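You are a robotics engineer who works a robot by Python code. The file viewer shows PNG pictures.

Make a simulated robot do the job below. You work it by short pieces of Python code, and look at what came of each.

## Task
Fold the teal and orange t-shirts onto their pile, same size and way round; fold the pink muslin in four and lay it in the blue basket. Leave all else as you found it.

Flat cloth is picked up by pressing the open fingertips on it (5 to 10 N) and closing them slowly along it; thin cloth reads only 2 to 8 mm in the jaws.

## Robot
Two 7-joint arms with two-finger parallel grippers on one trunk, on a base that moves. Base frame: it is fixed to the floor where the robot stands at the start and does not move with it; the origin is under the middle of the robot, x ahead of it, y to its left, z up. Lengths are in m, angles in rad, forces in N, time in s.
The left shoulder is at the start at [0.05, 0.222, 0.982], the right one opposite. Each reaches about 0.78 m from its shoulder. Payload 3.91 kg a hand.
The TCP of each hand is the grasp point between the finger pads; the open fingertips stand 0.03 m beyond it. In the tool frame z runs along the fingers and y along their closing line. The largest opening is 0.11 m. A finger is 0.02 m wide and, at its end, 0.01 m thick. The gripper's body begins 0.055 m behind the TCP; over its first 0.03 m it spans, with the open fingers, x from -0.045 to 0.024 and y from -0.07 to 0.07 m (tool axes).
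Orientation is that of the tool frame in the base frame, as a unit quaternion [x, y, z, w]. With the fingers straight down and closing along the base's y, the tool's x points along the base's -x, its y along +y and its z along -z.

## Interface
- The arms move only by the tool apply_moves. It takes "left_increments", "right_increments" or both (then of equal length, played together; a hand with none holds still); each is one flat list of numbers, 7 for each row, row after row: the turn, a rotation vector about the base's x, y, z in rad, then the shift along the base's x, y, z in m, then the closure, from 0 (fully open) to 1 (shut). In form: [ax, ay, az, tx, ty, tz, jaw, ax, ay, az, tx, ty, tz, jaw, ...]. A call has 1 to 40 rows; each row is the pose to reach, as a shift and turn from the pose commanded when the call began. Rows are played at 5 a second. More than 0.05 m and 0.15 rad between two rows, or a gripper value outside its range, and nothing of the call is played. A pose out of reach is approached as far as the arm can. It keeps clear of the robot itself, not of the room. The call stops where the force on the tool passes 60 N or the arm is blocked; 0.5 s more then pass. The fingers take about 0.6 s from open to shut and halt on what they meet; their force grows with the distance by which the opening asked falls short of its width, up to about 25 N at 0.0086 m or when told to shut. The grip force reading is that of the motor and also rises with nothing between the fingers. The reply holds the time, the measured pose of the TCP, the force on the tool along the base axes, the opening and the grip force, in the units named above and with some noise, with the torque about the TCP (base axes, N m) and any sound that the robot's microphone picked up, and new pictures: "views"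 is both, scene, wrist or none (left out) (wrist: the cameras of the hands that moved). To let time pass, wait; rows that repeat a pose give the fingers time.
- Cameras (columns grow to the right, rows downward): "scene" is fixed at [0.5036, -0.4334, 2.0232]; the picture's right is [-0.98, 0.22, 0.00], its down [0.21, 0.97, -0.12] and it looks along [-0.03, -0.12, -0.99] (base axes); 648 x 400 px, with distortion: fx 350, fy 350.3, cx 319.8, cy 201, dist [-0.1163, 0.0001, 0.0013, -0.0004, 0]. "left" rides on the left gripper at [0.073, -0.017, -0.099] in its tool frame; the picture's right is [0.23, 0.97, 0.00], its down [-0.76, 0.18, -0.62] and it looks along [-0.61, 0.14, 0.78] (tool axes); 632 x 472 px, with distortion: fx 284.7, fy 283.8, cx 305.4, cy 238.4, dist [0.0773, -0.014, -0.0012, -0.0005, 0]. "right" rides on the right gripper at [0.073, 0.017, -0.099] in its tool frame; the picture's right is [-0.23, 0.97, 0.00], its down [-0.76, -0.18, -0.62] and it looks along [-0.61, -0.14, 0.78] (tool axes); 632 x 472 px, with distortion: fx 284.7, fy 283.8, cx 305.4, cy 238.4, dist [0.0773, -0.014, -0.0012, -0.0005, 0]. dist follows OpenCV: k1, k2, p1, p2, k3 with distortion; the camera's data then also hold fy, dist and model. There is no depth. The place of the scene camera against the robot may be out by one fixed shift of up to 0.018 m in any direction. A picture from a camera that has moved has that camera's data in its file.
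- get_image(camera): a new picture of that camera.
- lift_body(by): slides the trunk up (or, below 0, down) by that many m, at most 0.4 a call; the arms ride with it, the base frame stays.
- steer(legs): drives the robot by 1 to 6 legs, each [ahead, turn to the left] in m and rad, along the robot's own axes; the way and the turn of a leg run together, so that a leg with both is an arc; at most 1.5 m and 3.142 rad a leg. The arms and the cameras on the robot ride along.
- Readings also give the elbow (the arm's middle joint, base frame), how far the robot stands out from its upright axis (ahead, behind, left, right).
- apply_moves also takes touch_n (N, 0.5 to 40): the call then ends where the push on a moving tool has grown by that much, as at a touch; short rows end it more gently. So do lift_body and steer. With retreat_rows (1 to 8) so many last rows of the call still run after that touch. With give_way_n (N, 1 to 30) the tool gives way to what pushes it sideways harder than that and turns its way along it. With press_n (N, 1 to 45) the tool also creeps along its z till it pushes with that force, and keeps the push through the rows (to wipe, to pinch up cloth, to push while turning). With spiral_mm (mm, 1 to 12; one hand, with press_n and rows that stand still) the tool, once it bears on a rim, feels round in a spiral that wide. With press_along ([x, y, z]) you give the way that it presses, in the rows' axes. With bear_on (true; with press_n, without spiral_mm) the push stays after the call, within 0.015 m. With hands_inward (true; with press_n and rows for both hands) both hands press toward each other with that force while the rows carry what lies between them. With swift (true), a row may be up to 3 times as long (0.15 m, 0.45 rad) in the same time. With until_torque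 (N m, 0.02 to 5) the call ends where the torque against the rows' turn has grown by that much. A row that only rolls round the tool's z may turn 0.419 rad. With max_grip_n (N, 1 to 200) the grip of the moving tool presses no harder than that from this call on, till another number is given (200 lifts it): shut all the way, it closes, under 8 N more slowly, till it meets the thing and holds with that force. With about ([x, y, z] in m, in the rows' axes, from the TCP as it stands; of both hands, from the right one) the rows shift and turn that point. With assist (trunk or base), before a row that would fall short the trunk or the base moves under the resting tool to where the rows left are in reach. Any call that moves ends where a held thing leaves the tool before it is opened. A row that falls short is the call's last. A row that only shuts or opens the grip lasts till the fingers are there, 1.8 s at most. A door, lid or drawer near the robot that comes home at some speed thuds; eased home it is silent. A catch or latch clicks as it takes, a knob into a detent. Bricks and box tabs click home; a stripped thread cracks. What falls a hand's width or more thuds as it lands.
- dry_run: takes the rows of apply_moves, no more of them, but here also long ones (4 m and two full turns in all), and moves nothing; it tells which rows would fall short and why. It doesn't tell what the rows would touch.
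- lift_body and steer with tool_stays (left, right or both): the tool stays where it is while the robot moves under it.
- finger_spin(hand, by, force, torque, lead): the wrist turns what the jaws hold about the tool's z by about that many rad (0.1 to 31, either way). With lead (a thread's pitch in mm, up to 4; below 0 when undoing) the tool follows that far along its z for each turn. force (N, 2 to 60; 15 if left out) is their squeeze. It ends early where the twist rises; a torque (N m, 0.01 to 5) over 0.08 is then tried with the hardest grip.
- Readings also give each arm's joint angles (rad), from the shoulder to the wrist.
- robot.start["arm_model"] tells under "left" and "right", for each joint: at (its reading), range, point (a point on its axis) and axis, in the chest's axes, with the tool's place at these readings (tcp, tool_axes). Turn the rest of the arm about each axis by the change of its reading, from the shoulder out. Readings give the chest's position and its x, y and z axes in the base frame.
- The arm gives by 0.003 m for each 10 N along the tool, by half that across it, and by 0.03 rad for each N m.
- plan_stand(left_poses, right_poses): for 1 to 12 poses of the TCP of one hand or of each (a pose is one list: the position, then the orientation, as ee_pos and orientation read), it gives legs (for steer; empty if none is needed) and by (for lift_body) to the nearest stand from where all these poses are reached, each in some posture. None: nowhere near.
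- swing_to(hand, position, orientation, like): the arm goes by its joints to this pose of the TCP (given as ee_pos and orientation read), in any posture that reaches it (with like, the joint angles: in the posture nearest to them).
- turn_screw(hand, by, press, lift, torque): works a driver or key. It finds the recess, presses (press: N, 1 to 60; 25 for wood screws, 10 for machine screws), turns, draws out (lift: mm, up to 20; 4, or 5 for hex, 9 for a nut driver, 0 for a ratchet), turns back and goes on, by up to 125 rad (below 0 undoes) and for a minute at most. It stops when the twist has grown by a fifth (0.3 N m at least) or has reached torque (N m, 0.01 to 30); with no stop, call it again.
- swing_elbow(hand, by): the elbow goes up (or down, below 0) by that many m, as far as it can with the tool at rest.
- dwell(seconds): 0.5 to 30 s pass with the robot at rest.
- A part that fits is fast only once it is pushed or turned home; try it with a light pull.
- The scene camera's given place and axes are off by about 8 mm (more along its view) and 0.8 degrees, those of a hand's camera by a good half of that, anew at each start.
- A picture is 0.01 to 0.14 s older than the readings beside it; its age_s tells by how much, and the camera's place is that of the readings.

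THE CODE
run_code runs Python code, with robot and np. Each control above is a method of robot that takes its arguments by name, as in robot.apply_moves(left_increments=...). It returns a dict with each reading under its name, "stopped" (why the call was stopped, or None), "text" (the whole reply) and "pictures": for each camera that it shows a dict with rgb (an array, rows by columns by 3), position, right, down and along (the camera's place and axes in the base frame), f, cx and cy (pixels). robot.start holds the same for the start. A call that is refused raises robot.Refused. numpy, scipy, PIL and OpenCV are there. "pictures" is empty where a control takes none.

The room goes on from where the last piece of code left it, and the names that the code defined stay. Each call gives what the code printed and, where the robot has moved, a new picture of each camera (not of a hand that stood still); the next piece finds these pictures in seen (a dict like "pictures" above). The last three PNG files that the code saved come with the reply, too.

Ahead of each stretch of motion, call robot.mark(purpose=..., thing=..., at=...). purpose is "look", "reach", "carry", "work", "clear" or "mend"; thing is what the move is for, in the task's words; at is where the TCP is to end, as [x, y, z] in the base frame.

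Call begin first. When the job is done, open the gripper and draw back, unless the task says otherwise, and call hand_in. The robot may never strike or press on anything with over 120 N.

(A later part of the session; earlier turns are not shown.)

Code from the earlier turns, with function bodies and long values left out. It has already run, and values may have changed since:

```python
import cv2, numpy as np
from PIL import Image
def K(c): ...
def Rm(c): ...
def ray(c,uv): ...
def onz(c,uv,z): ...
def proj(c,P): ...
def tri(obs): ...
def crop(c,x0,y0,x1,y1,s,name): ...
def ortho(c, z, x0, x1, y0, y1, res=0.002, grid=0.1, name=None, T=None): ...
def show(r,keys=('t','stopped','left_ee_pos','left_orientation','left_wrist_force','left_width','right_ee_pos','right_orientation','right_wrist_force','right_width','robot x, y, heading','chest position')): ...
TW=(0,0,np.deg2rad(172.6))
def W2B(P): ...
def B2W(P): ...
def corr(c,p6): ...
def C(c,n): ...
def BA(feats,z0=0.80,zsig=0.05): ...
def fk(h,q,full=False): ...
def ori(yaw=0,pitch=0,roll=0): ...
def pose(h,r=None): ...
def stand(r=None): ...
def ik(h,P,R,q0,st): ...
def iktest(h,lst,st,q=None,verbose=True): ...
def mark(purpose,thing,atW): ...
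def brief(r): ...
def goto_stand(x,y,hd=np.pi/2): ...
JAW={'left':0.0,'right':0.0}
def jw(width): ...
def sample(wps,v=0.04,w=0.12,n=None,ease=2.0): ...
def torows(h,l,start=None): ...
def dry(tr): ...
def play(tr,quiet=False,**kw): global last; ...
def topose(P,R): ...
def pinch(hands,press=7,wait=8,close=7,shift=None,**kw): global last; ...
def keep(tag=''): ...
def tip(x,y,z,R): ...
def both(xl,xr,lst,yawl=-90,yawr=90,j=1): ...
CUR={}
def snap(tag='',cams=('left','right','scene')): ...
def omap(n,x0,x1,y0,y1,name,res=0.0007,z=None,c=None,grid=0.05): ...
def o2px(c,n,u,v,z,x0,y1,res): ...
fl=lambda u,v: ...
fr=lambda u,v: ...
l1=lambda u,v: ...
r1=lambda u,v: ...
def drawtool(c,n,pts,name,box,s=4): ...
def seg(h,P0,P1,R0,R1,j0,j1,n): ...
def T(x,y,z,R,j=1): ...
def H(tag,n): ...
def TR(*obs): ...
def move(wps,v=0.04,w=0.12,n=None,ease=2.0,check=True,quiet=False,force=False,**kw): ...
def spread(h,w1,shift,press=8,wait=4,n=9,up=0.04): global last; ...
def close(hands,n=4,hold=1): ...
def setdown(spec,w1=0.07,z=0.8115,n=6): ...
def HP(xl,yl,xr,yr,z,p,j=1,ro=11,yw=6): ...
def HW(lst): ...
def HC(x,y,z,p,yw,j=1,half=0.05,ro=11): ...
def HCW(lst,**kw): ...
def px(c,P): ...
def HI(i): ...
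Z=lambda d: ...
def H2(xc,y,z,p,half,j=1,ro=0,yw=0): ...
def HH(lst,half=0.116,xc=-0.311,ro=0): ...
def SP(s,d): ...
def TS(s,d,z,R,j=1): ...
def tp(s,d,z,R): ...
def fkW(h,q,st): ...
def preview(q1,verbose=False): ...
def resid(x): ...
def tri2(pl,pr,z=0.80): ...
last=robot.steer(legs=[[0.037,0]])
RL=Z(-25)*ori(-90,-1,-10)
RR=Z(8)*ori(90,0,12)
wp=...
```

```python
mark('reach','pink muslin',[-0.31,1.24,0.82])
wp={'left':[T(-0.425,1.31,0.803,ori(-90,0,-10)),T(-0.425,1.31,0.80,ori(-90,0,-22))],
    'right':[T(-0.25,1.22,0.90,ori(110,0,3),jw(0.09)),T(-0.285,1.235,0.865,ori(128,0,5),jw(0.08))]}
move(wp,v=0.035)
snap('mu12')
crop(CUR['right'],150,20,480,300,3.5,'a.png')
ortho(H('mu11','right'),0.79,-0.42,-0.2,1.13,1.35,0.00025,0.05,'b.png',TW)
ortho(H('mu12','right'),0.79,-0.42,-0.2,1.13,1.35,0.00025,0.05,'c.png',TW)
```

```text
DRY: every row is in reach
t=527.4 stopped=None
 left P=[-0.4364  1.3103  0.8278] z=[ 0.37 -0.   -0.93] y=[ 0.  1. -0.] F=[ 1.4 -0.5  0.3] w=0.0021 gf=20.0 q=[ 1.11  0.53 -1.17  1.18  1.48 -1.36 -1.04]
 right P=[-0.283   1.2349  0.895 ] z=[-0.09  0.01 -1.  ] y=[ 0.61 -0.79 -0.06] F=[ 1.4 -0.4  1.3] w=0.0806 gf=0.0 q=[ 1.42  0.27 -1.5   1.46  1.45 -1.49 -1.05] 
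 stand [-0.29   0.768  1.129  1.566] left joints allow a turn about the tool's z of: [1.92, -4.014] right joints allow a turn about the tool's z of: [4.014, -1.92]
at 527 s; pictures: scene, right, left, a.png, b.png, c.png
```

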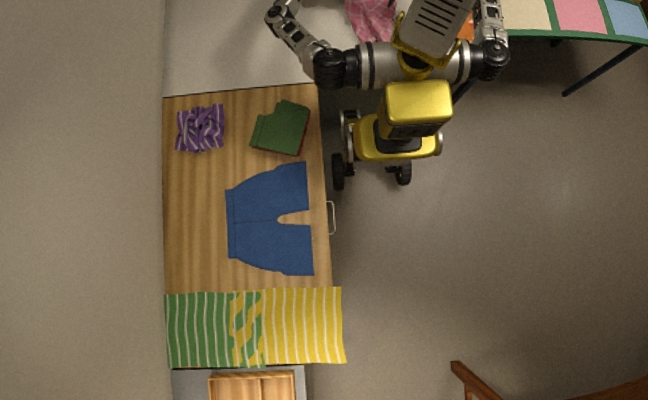

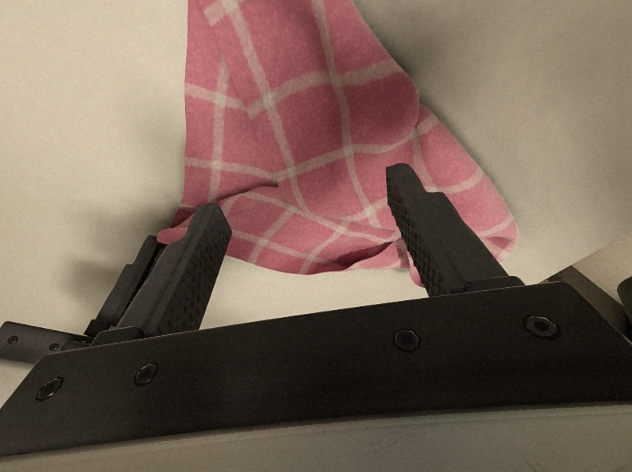

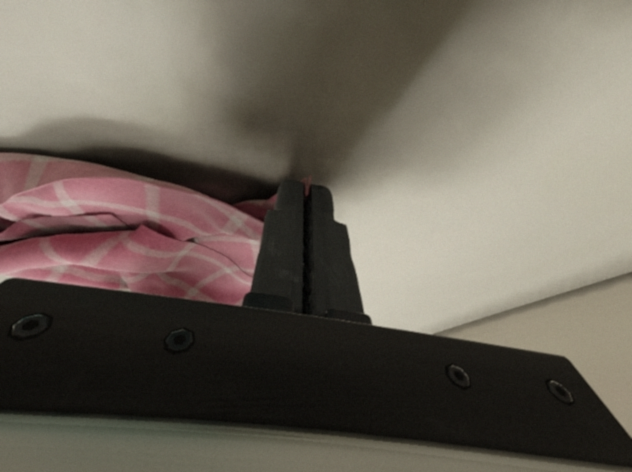

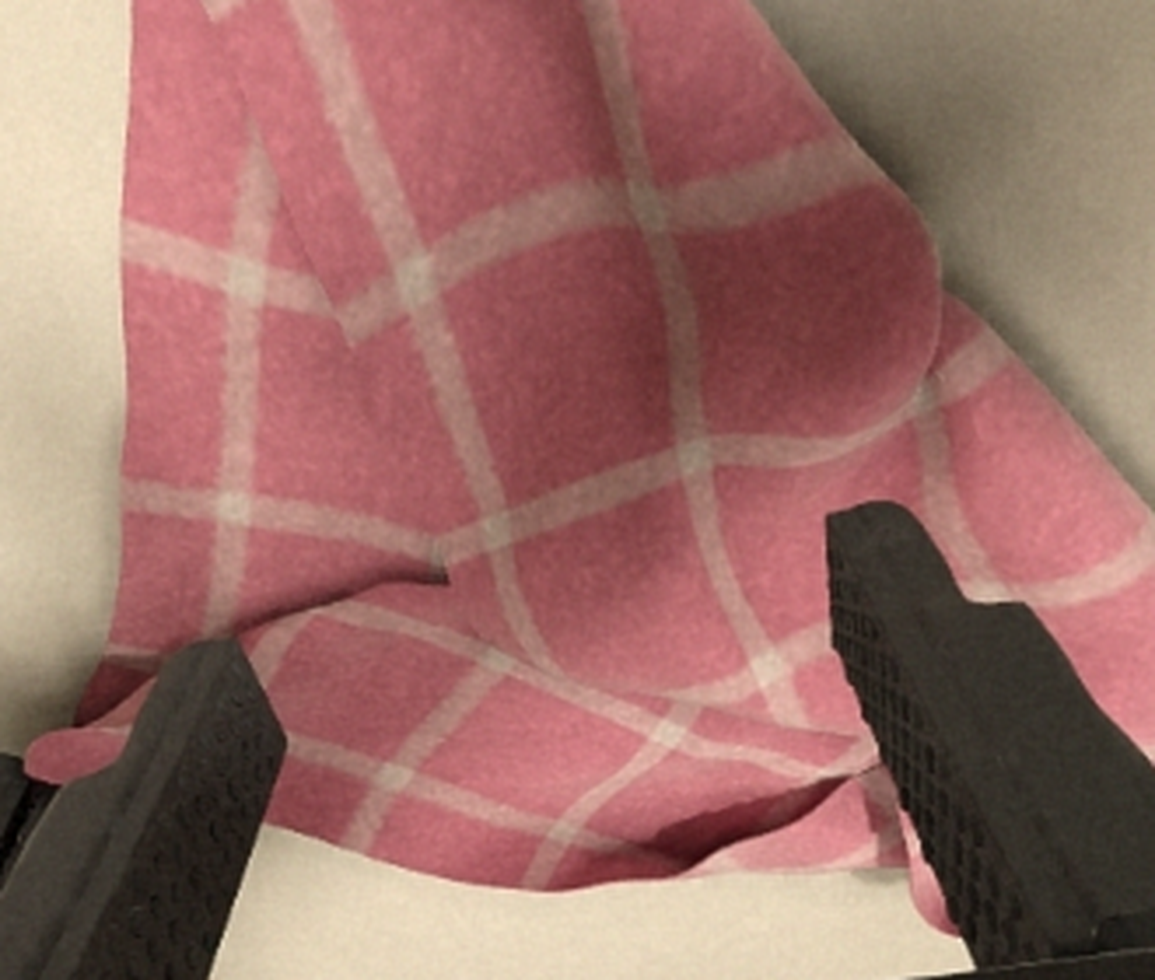

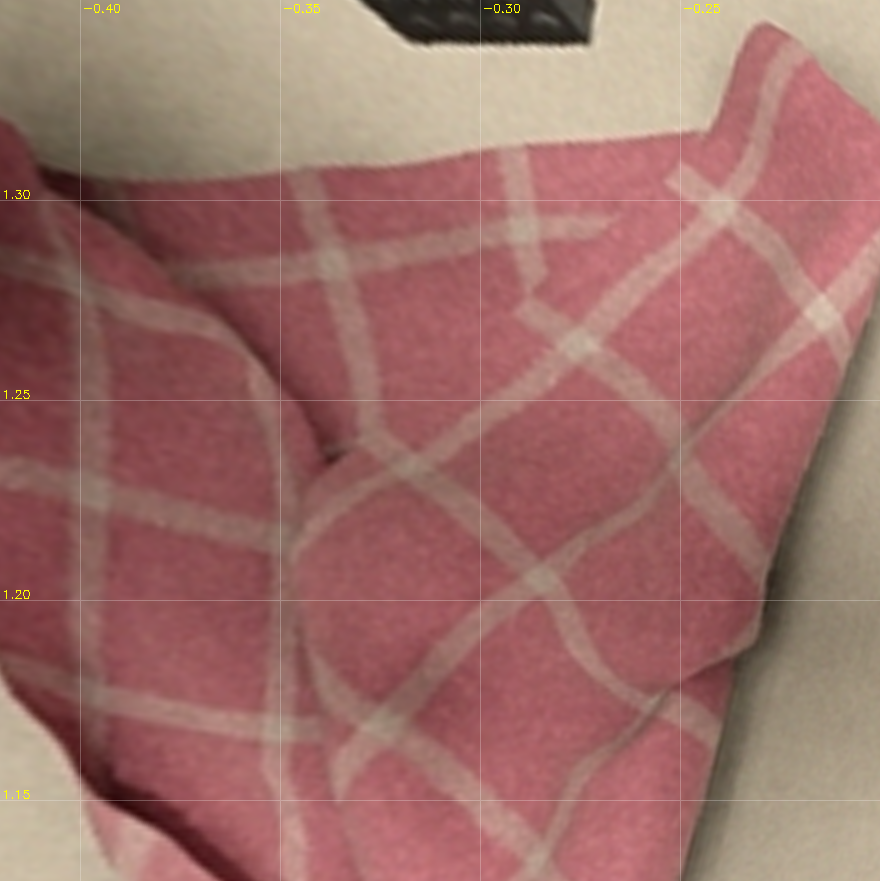

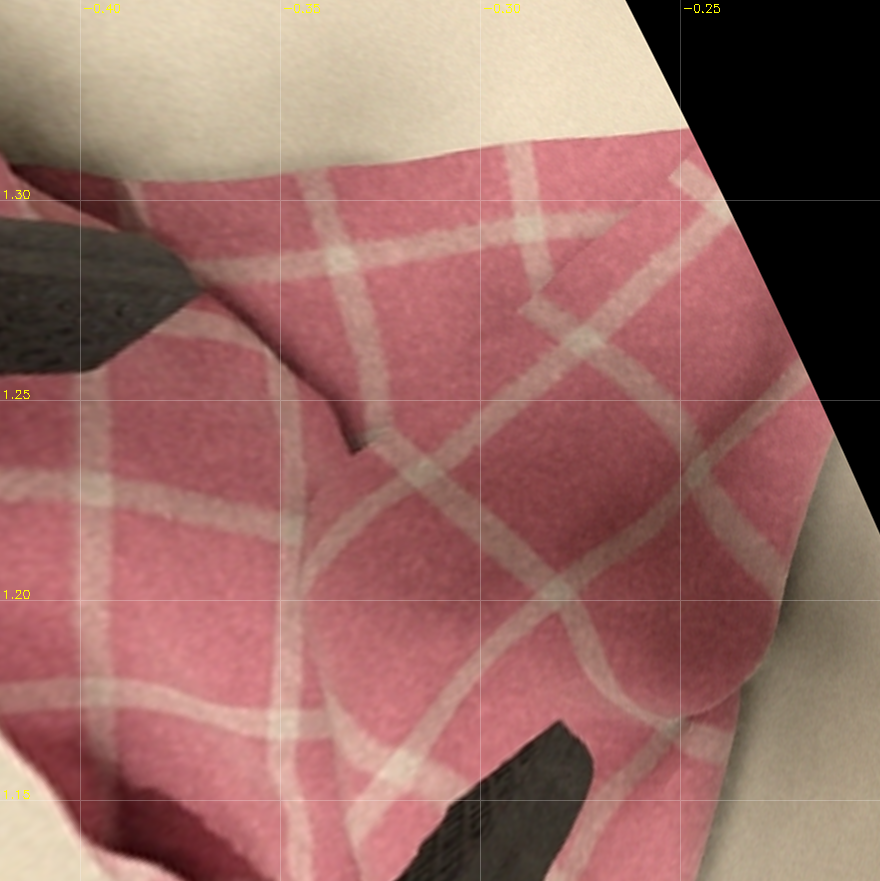

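```python
a=H('mu11','right'); b=H('mu12','right'); L=H('mu12','left')
m=lambda u,v:[-0.42+u*0.00025,1.35-v*0.00025,0.79]
for nme,p,q in (('under1',(333,262),(341,260)),('under2',(522,229),(528,228)),('flap e2',(580,343),(584,342)),('flap e3',(412,467),(424,472)),('flap in',(541,577),(556,596)),('flap in2',(380,727),(400,770)),('flap r',(683,460),(697,470)),('left1',(95,491),(93,489)),('left2',(281,727),(287,722)),('left3',(283,536),(290,526)),('e3 end',(368,437),(376,438)),('e2 end',(519,308),(524,308))):
    print(nme,end=' '); TR((a,px(a,m(*p))),(b,px(b,m(*q))))
crop(CUR['left'],0,140,320,320,4,'a.png')
```

```text
under1 [-0.3367  1.285   0.7885] [[-0.3, -0.6], [-0.1, 1.2]]
under2 [-0.2881  1.2925  0.7912] [[-0.4, -0.4], [0.3, 1.2]]
flap e2 [-0.2743  1.2643  0.7905] [[-0.3, -0.3], [0.1, 0.8]]
flap e3 [-0.3123  1.2324  0.7951] [[-0.4, -0.8], [-0.2, 1.5]]
flap in [-0.2766  1.2047  0.8031] [[-0.4, -0.7], [-0.1, 1.2]]
flap in2 [-0.3076  1.1693  0.813 ] [[-0.4, -1.0], [-0.4, 1.5]]
flap r [-0.2444  1.2335  0.7995] [[-0.5, -0.6], [0.1, 1.6]]
left1 [-0.3978  1.2275  0.7887] [[0.0, 0.1], [0.1, -0.2]]
left2 [-0.3506  1.1682  0.7879] [[-0.1, -0.5], [-0.2, 0.7]]
left3 [-0.3533  1.2169  0.7835] [[-0.2, -0.6], [-0.2, 0.9]]
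e3 end [-0.3259  1.2405  0.7916] [[-0.2, -0.6], [-0.1, 1.0]]
e2 end [-0.2889  1.2727  0.7913] [[-0.3, -0.4], [0.1, 0.9]]
at 527 s; pictures: a.png
```

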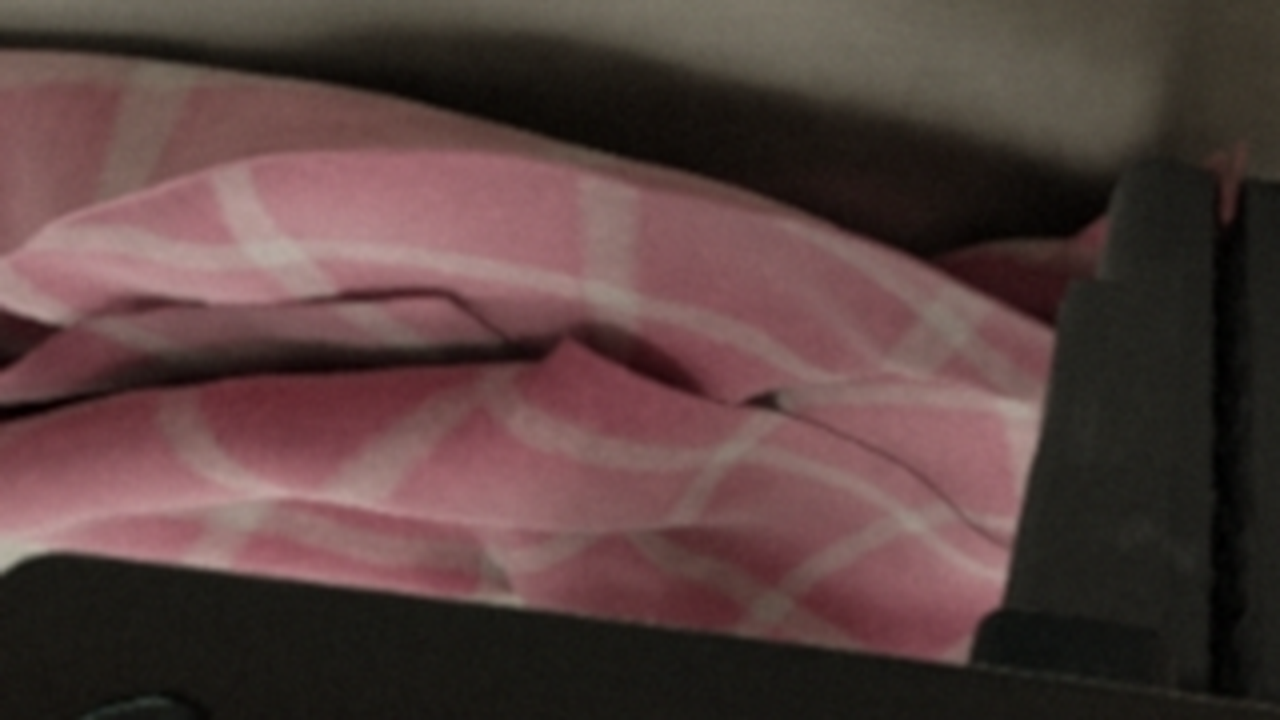

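```python
R=ori(180,0,0)
wp={'right':[T(-0.315,1.212,0.835,ori(165,0,2),jw(0.06)),T(-0.327,1.205,0.79,R,jw(0.056))]}
move(wp,v=0.03,w=0.135)
snap('mu13',cams=('right','left'))
Image.fromarray(np.hstack([CUR['left']['rgb'],CUR['right']['rgb']])).save('a.png')
P,_=pose('right')
play({'right':seg('right',P,P+[0.006,0,0],R,R,JAW['right'],1,5)+[(P+[0.006,0,0],R,1)]})
```

```text
DRY: every row is in reach
t=529.5 stopped=None
 left P=[-0.4362  1.3101  0.8278] z=[ 0.37 -0.   -0.93] y=[ 0.  1. -0.] F=[ 1.4 -0.5  0.3] w=0.0021 gf=20.0 q=[ 1.11  0.53 -1.17  1.18  1.48 -1.36 -1.04]
 right P=[-0.3265  1.2053  0.8194] z=[ 0. -0. -1.] y=[1. 0. 0.] F=[-0.1  0.3  2.1] w=0.0565 gf=0.7 q=[ 1.33  0.09 -1.66  1.36  1.36 -1.42 -1.86] 
 stand [-0.29   0.768  1.129  1.566] right joints allow a turn about the tool's z of: [5.411, -1.047]
t=530.9 stopped=None
 left P=[-0.4363  1.3102  0.8278] z=[ 0.37 -0.   -0.93] y=[ 0.  1. -0.] F=[ 1.2 -0.6  0.1] w=0.0021 gf=19.7 q=[ 1.11  0.53 -1.17  1.18  1.48 -1.36 -1.04]
 right P=[-0.3207  1.2054  0.8205] z=[ 0.  0. -1.] y=[1. 0. 0.] F=[-1.3  0.2  0.8] w=0.0025 gf=25.2 q=[ 1.35  0.11 -1.68  1.38  1.38 -1.41 -1.85] 
 stand [-0.29   0.768  1.128  1.566] right joints allow a turn about the tool's z of: [5.411, -1.047]
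at 531 s; pictures: scene, right, a.png
```

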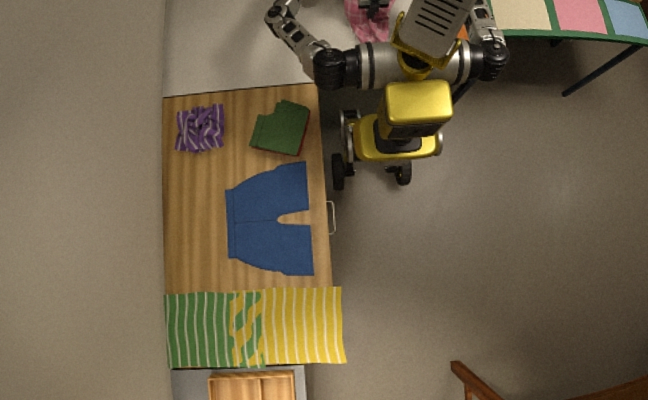

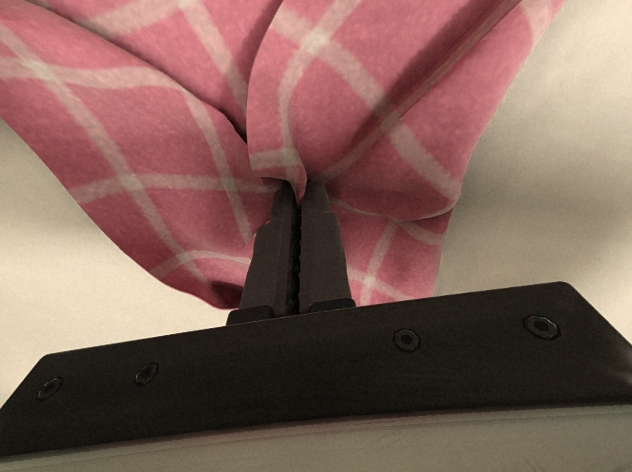

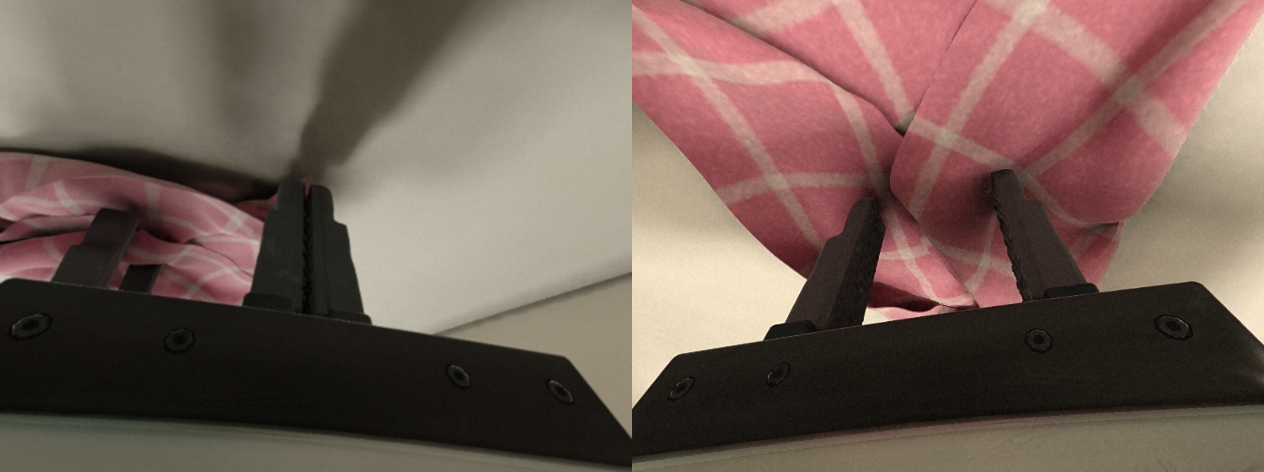

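```python
mark('work','pink muslin',[-0.17,1.27,0.89])
wp={'left':[T(-0.43,1.31,0.805,ori(-90,0,-20)),T(-0.47,1.305,0.83,ori(-90,0,-12)),T(-0.51,1.30,0.85,ori(-90,0,-5))],
    'right':[T(-0.31,1.207,0.84,ori(176,0,0)),T(-0.24,1.225,0.90,ori(160,0,4)),T(-0.175,1.265,0.875,ori(140,0,8))]}
move(wp,v=0.025)
snap('mu14')
omap('scene',-0.62,-0.1,0.95,1.33,'a.png',0.0006,z=0.80)
```

```text
DRY: every row is in reach
t=533.8 stopped=None
 left P=[-0.5129  1.3     0.88  ] z=[ 0.09  0.   -1.  ] y=[0. 1. 0.] F=[ 2.9 -0.2 -0.1] w=0.0021 gf=19.8 q=[ 1.24  0.66 -1.23  1.33  1.36 -1.58 -0.96]
 right P=[-0.1707  1.2658  0.9039] z=[-0.14  0.   -0.99] y=[ 0.76 -0.65 -0.1 ] F=[-2.1  0.8  2. ] w=0.0025 gf=24.6 q=[ 1.42  0.56 -1.48  1.5   1.53 -1.47 -1.51] 
 stand [-0.29   0.768  1.13   1.566] left joints allow a turn about the tool's z of: [1.92, -4.014] right joints allow a turn about the tool's z of: [4.538, -1.396]
at 534 s; pictures: scene, right, left, a.png
```

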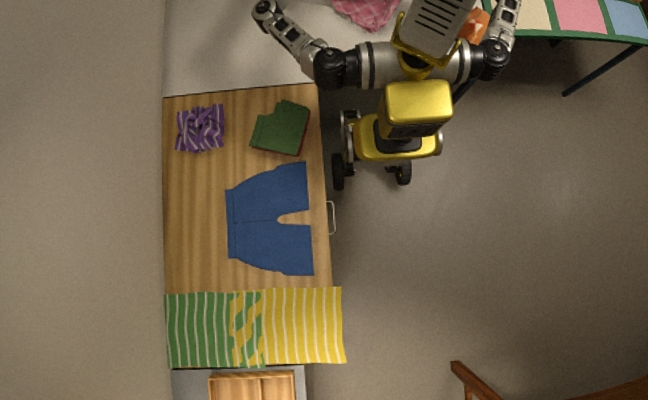

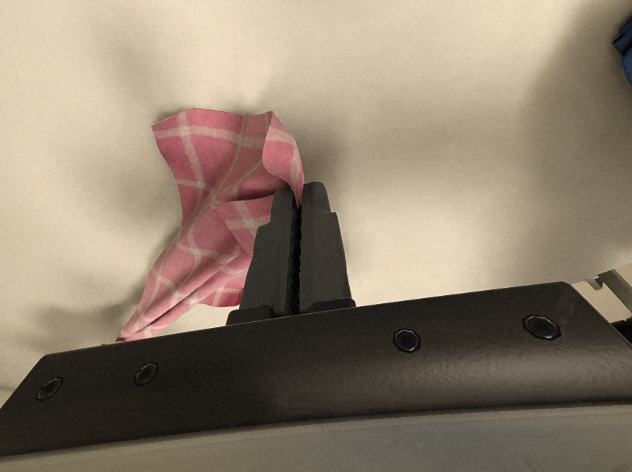

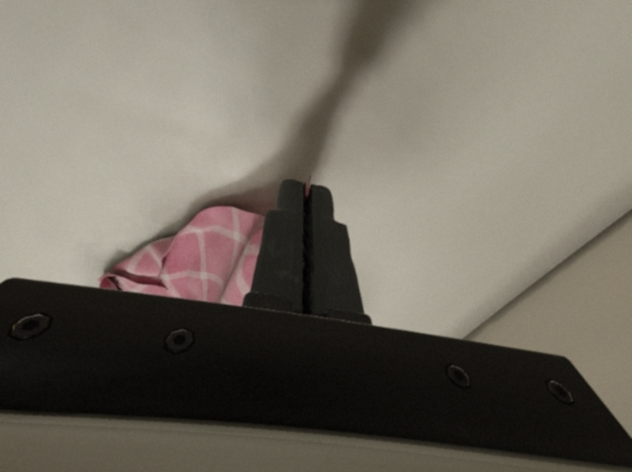

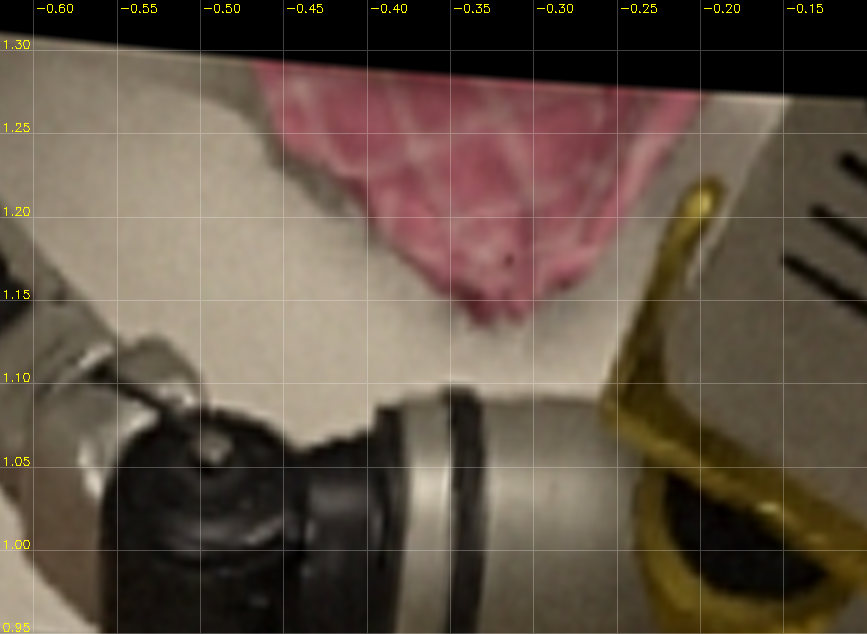

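```python
omap('right',-0.62,-0.1,1.1,1.50,'a.png',0.0005,z=0.80)
crop(CUR['right'],100,90,330,350,4,'b.png')
```

```text
at 534 s; pictures: a.png, b.png
```

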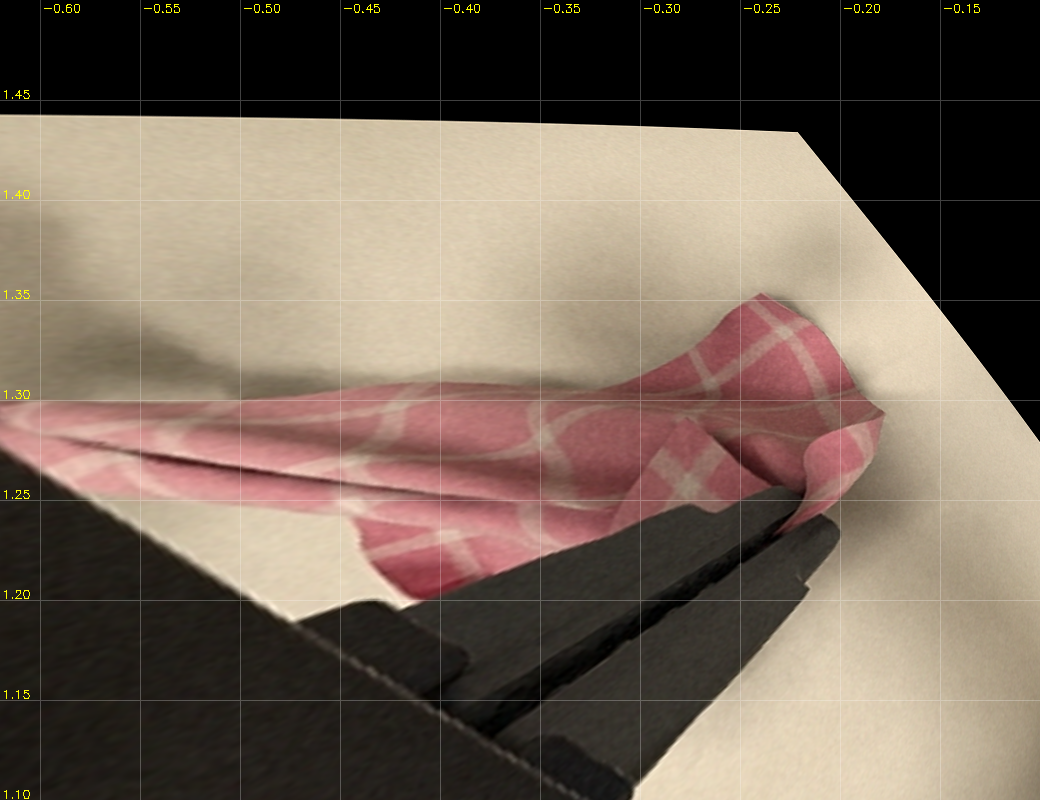

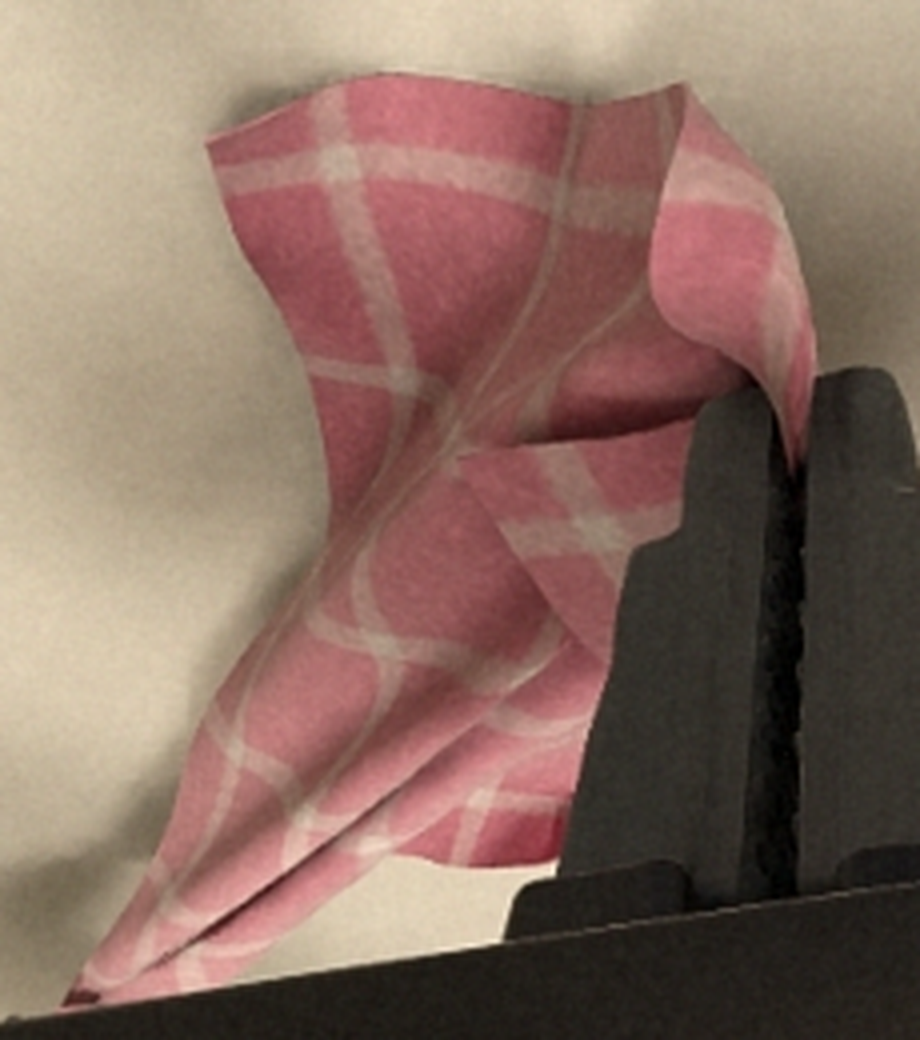

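```python
snap('m_now')
brief(last)
crop(CUR['left'],0,0,632,472,1.5,'a.png'); crop(CUR['right'],0,0,632,472,1.5,'b.png')
omap('scene',-0.75,0.2,0.9,1.55,'c.png',0.001)
```

```text
t=533.8 stopped=None
 left P=[-0.5129  1.3     0.88  ] z=[ 0.09  0.   -1.  ] y=[0. 1. 0.] F=[ 2.9 -0.2 -0.1] w=0.0021 gf=19.8 q=[ 1.24  0.66 -1.23  1.33  1.36 -1.58 -0.96]
 right P=[-0.1707  1.2658  0.9039] z=[-0.14  0.   -0.99] y=[ 0.76 -0.65 -0.1 ] F=[-2.1  0.8  2. ] w=0.0025 gf=24.6 q=[ 1.42  0.56 -1.48  1.5   1.53 -1.47 -1.51] 
 stand [-0.29   0.768  1.13   1.566] left joints allow a turn about the tool's z of: [1.92, -4.014] right joints allow a turn about the tool's z of: [4.538, -1.396]
at 534 s; pictures: a.png, b.png, c.png
```

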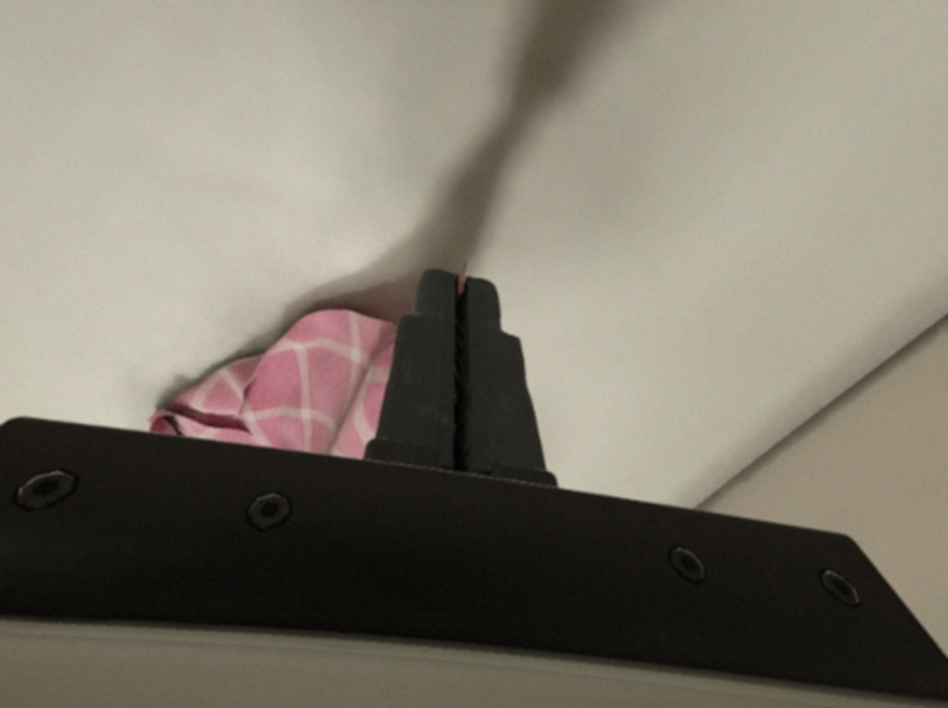

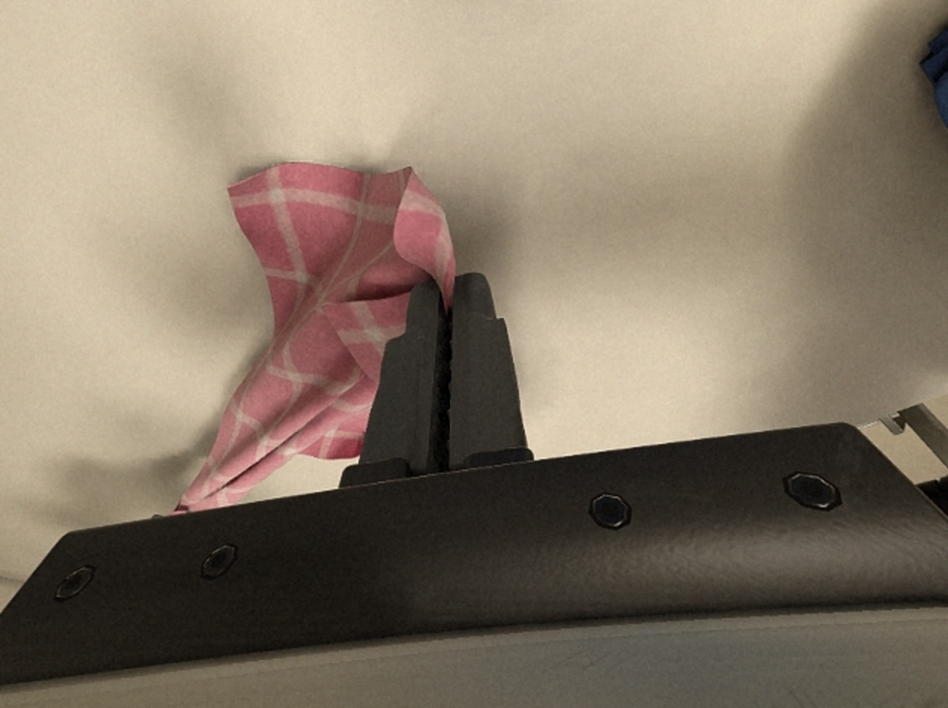

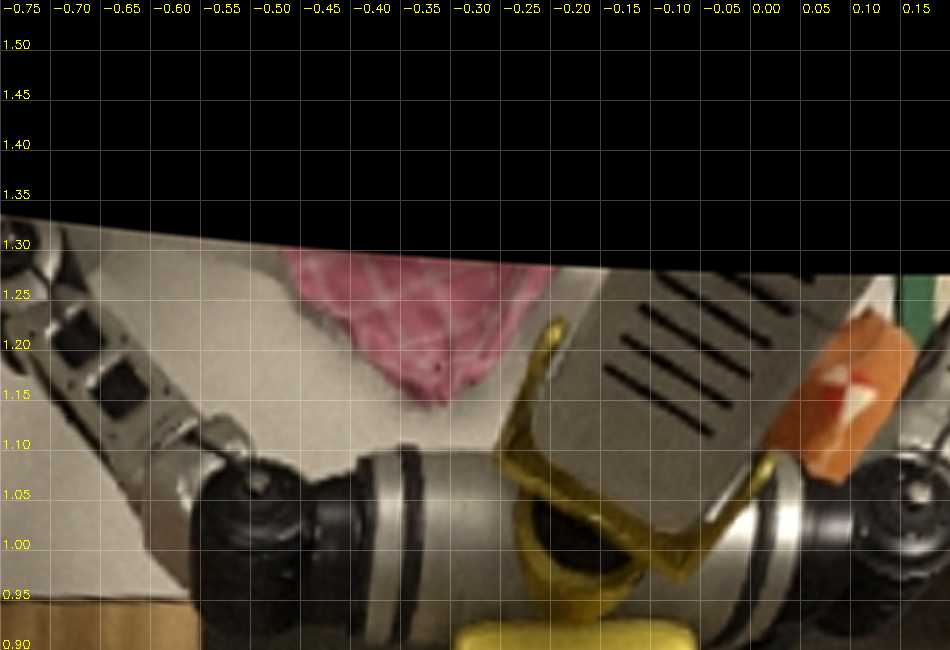

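```python
mark('work','pink muslin',tip(-0.215,1.16,0.797,ori(118,0,8)))
move({'left':[T(-0.51,1.30,0.83,ori(-90,0,-5)),T(-0.51,1.30,0.80,ori(-95,0,-5))],
      'right':[T(-0.19,1.21,0.835,ori(128,0,8)),T(-0.215,1.16,0.797,ori(118,0,8))]},v=0.025)
snap('m_low')
crop(CUR['left'],0,0,632,472,1.5,'a.png'); crop(CUR['right'],0,0,632,472,1.5,'b.png')
omap('scene',-0.75,0.2,0.9,1.4,'c.png',0.001)
```

```text
DRY: every row is in reach
t=536.0 stopped=None
 left P=[-0.5121  1.2994  0.8295] z=[ 0.09 -0.01 -1.  ] y=[0.09 1.   0.  ] F=[ 1.  -0.4  1.4] w=0.0021 gf=20.0 q=[ 1.18  0.64 -1.29  1.27  1.34 -1.48 -1.06]
 right P=[-0.2113  1.1594  0.8273] z=[-0.14 -0.   -0.99] y=[ 0.47 -0.88 -0.07] F=[0.4 1.1 2.6] w=0.0025 gf=24.5 q=[ 1.26  0.61 -1.58  1.88  1.31 -1.34 -0.78] 
 stand [-0.289  0.768  1.128  1.566] left joints allow a turn about the tool's z of: [1.92, -4.189] right joints allow a turn about the tool's z of: [4.189, -2.269]
at 536 s; pictures: scene, right, left, a.png, b.png, c.png
```

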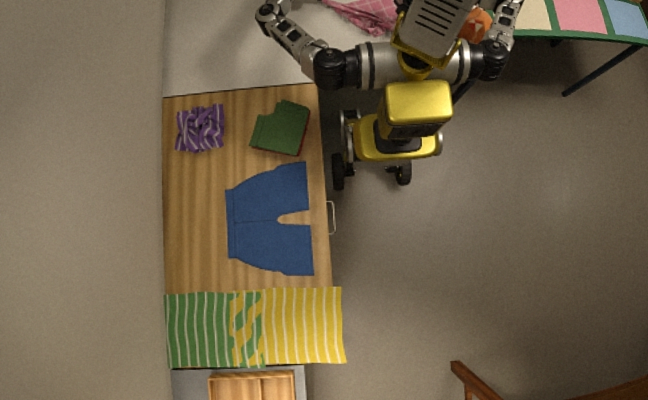

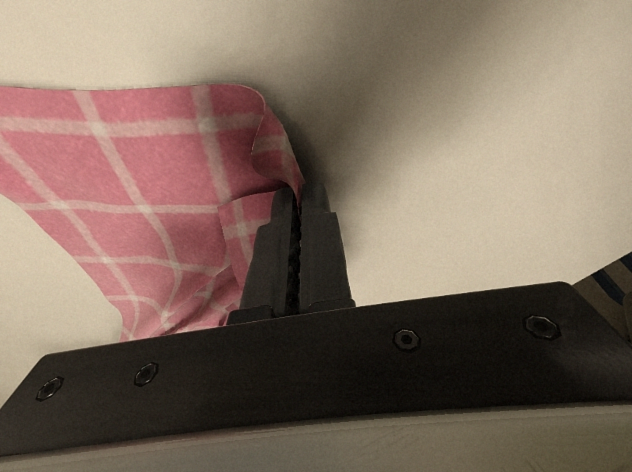

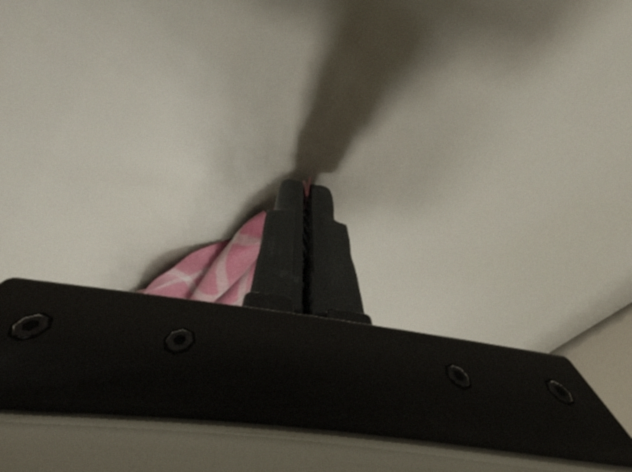

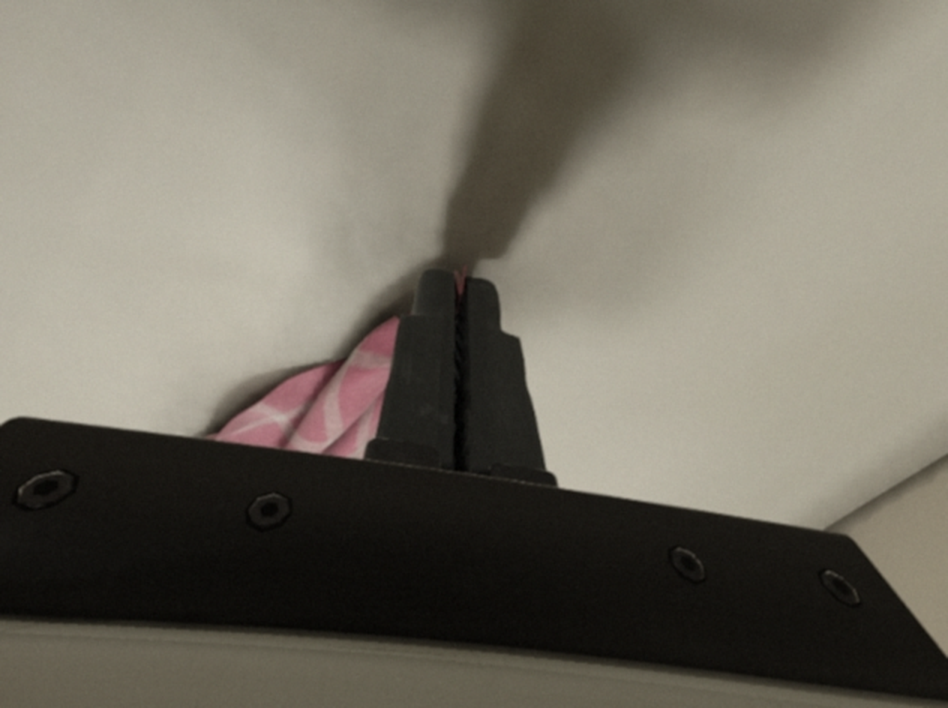

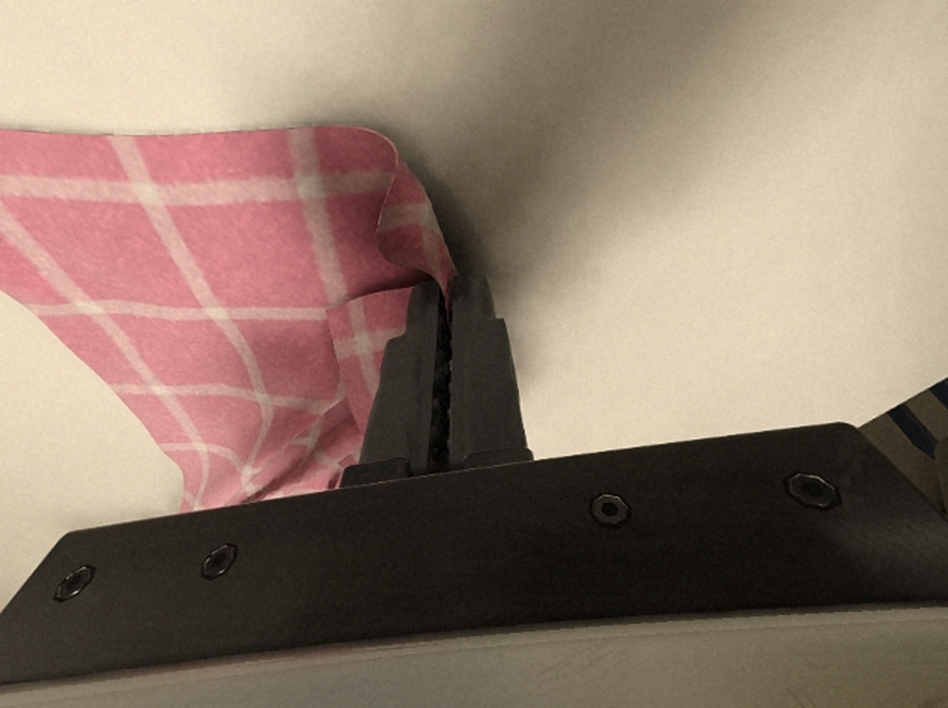

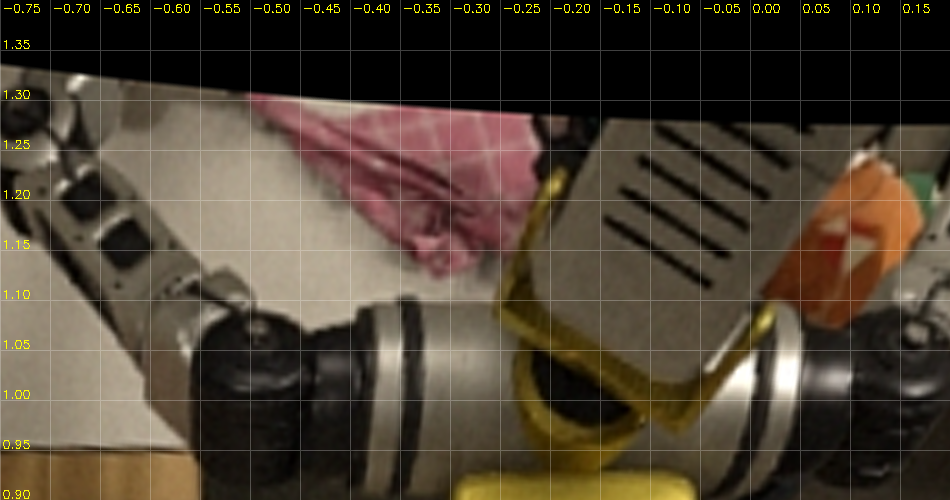

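```python
mark('clear','pink muslin',tip(-0.22,1.24,0.96,ori(90,0,0)))
move({'right':[T(-0.215,1.16,0.799,ori(118,0,8),jw(0.026)),T(-0.21,1.158,0.84,ori(116,0,7),jw(0.032)),T(-0.215,1.20,0.92,ori(100,0,3),jw(0.045)),T(-0.22,1.24,0.96,ori(90,0,0),jw(0.05))]},v=0.03)
snap('m_look1')
crop(CUR['right'],0,0,632,472,1.5,'b.png')
omap('right',-0.6,-0.1,1.05,1.45,'c.png',0.0005)
```

```text
DRY: every row is in reach
t=538.3 stopped=None
 left P=[-0.5121  1.2995  0.8299] z=[ 0.09 -0.01 -1.  ] y=[0.08 1.   0.  ] F=[ 0.  -0.2  1.4] w=0.0021 gf=20.3 q=[ 1.19  0.64 -1.29  1.27  1.34 -1.48 -1.06]
 right P=[-0.2199  1.2402  0.99  ] z=[ 0.  0. -1.] y=[-0. -1. -0.] F=[-0.9 -1.3  1.2] w=0.0506 gf=0.2 q=[ 1.59  0.39 -1.43  1.52  1.58 -1.72 -0.44] 
 stand [-0.29   0.768  1.128  1.566] right joints allow a turn about the tool's z of: [3.491, -2.443]
at 538 s; pictures: scene, right, b.png, c.png
```

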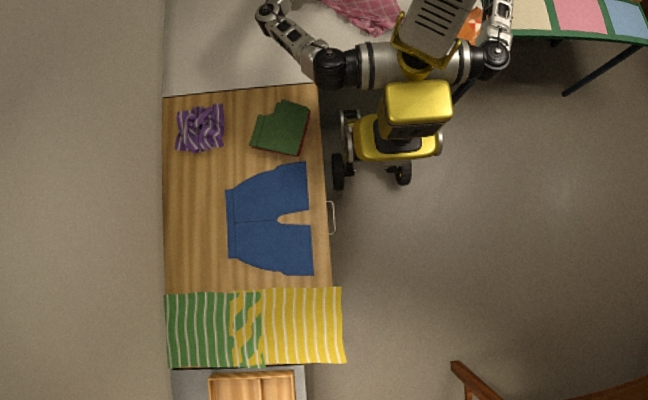

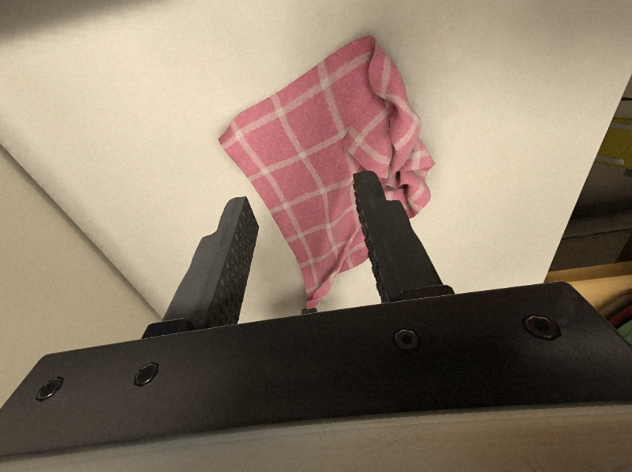

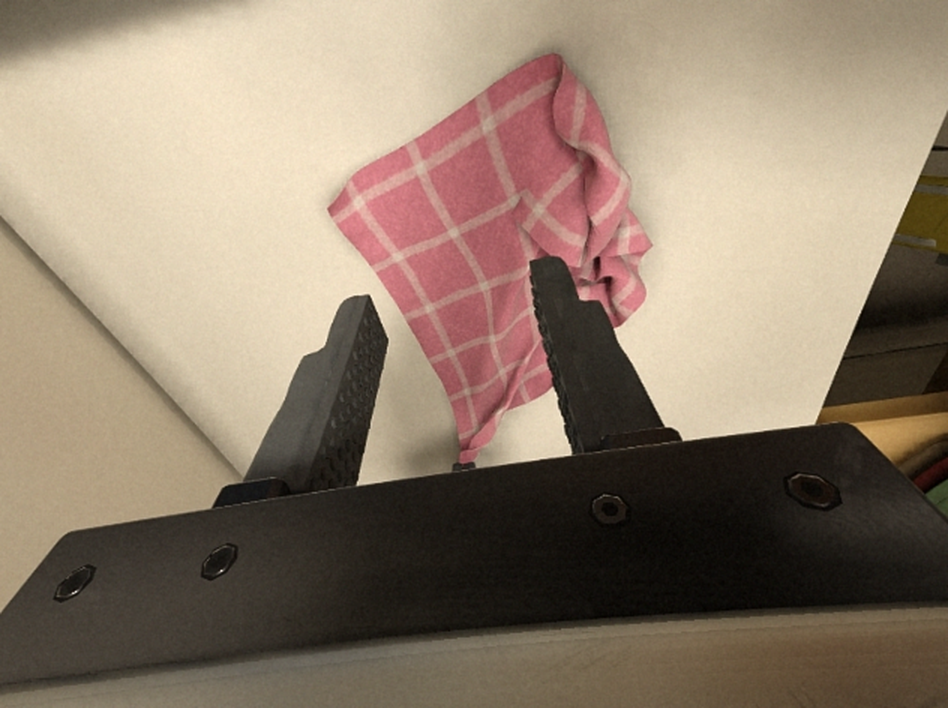

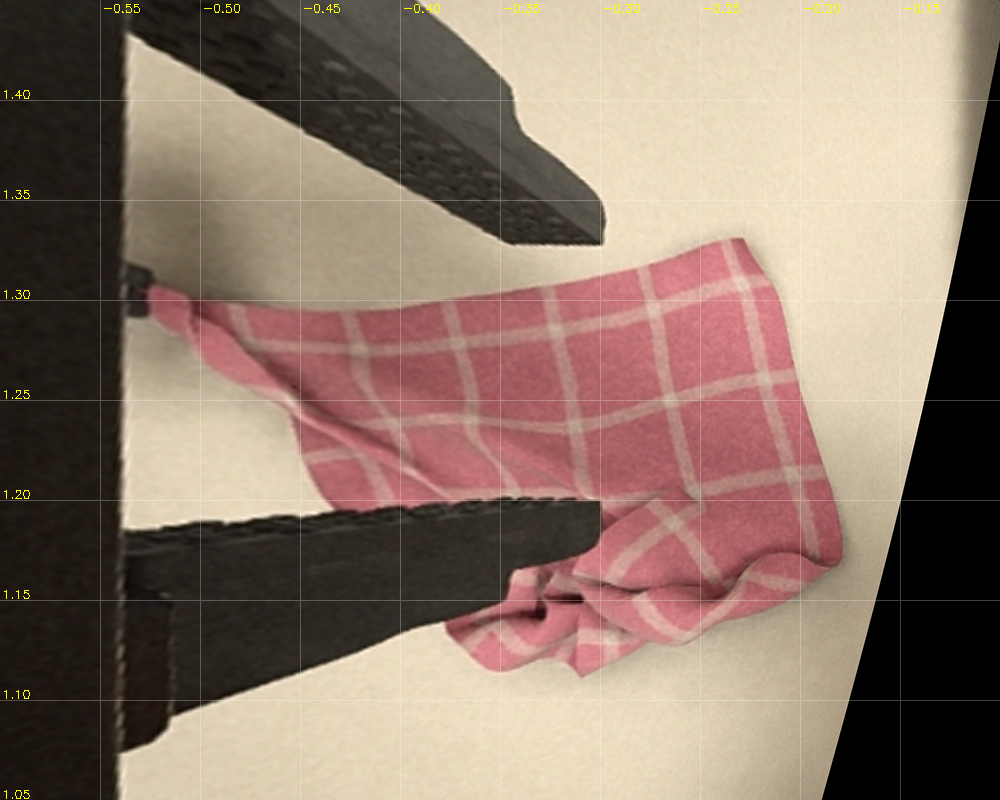

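```python
crop(CUR['right'],310,20,460,240,5,'a.png')
omap('scene',-0.55,-0.15,1.05,1.35,'b.png',0.0005)
crop(H('m_low','right'),150,60,350,340,3.5,'c.png')
```

```text
at 538 s; pictures: a.png, b.png, c.png
```

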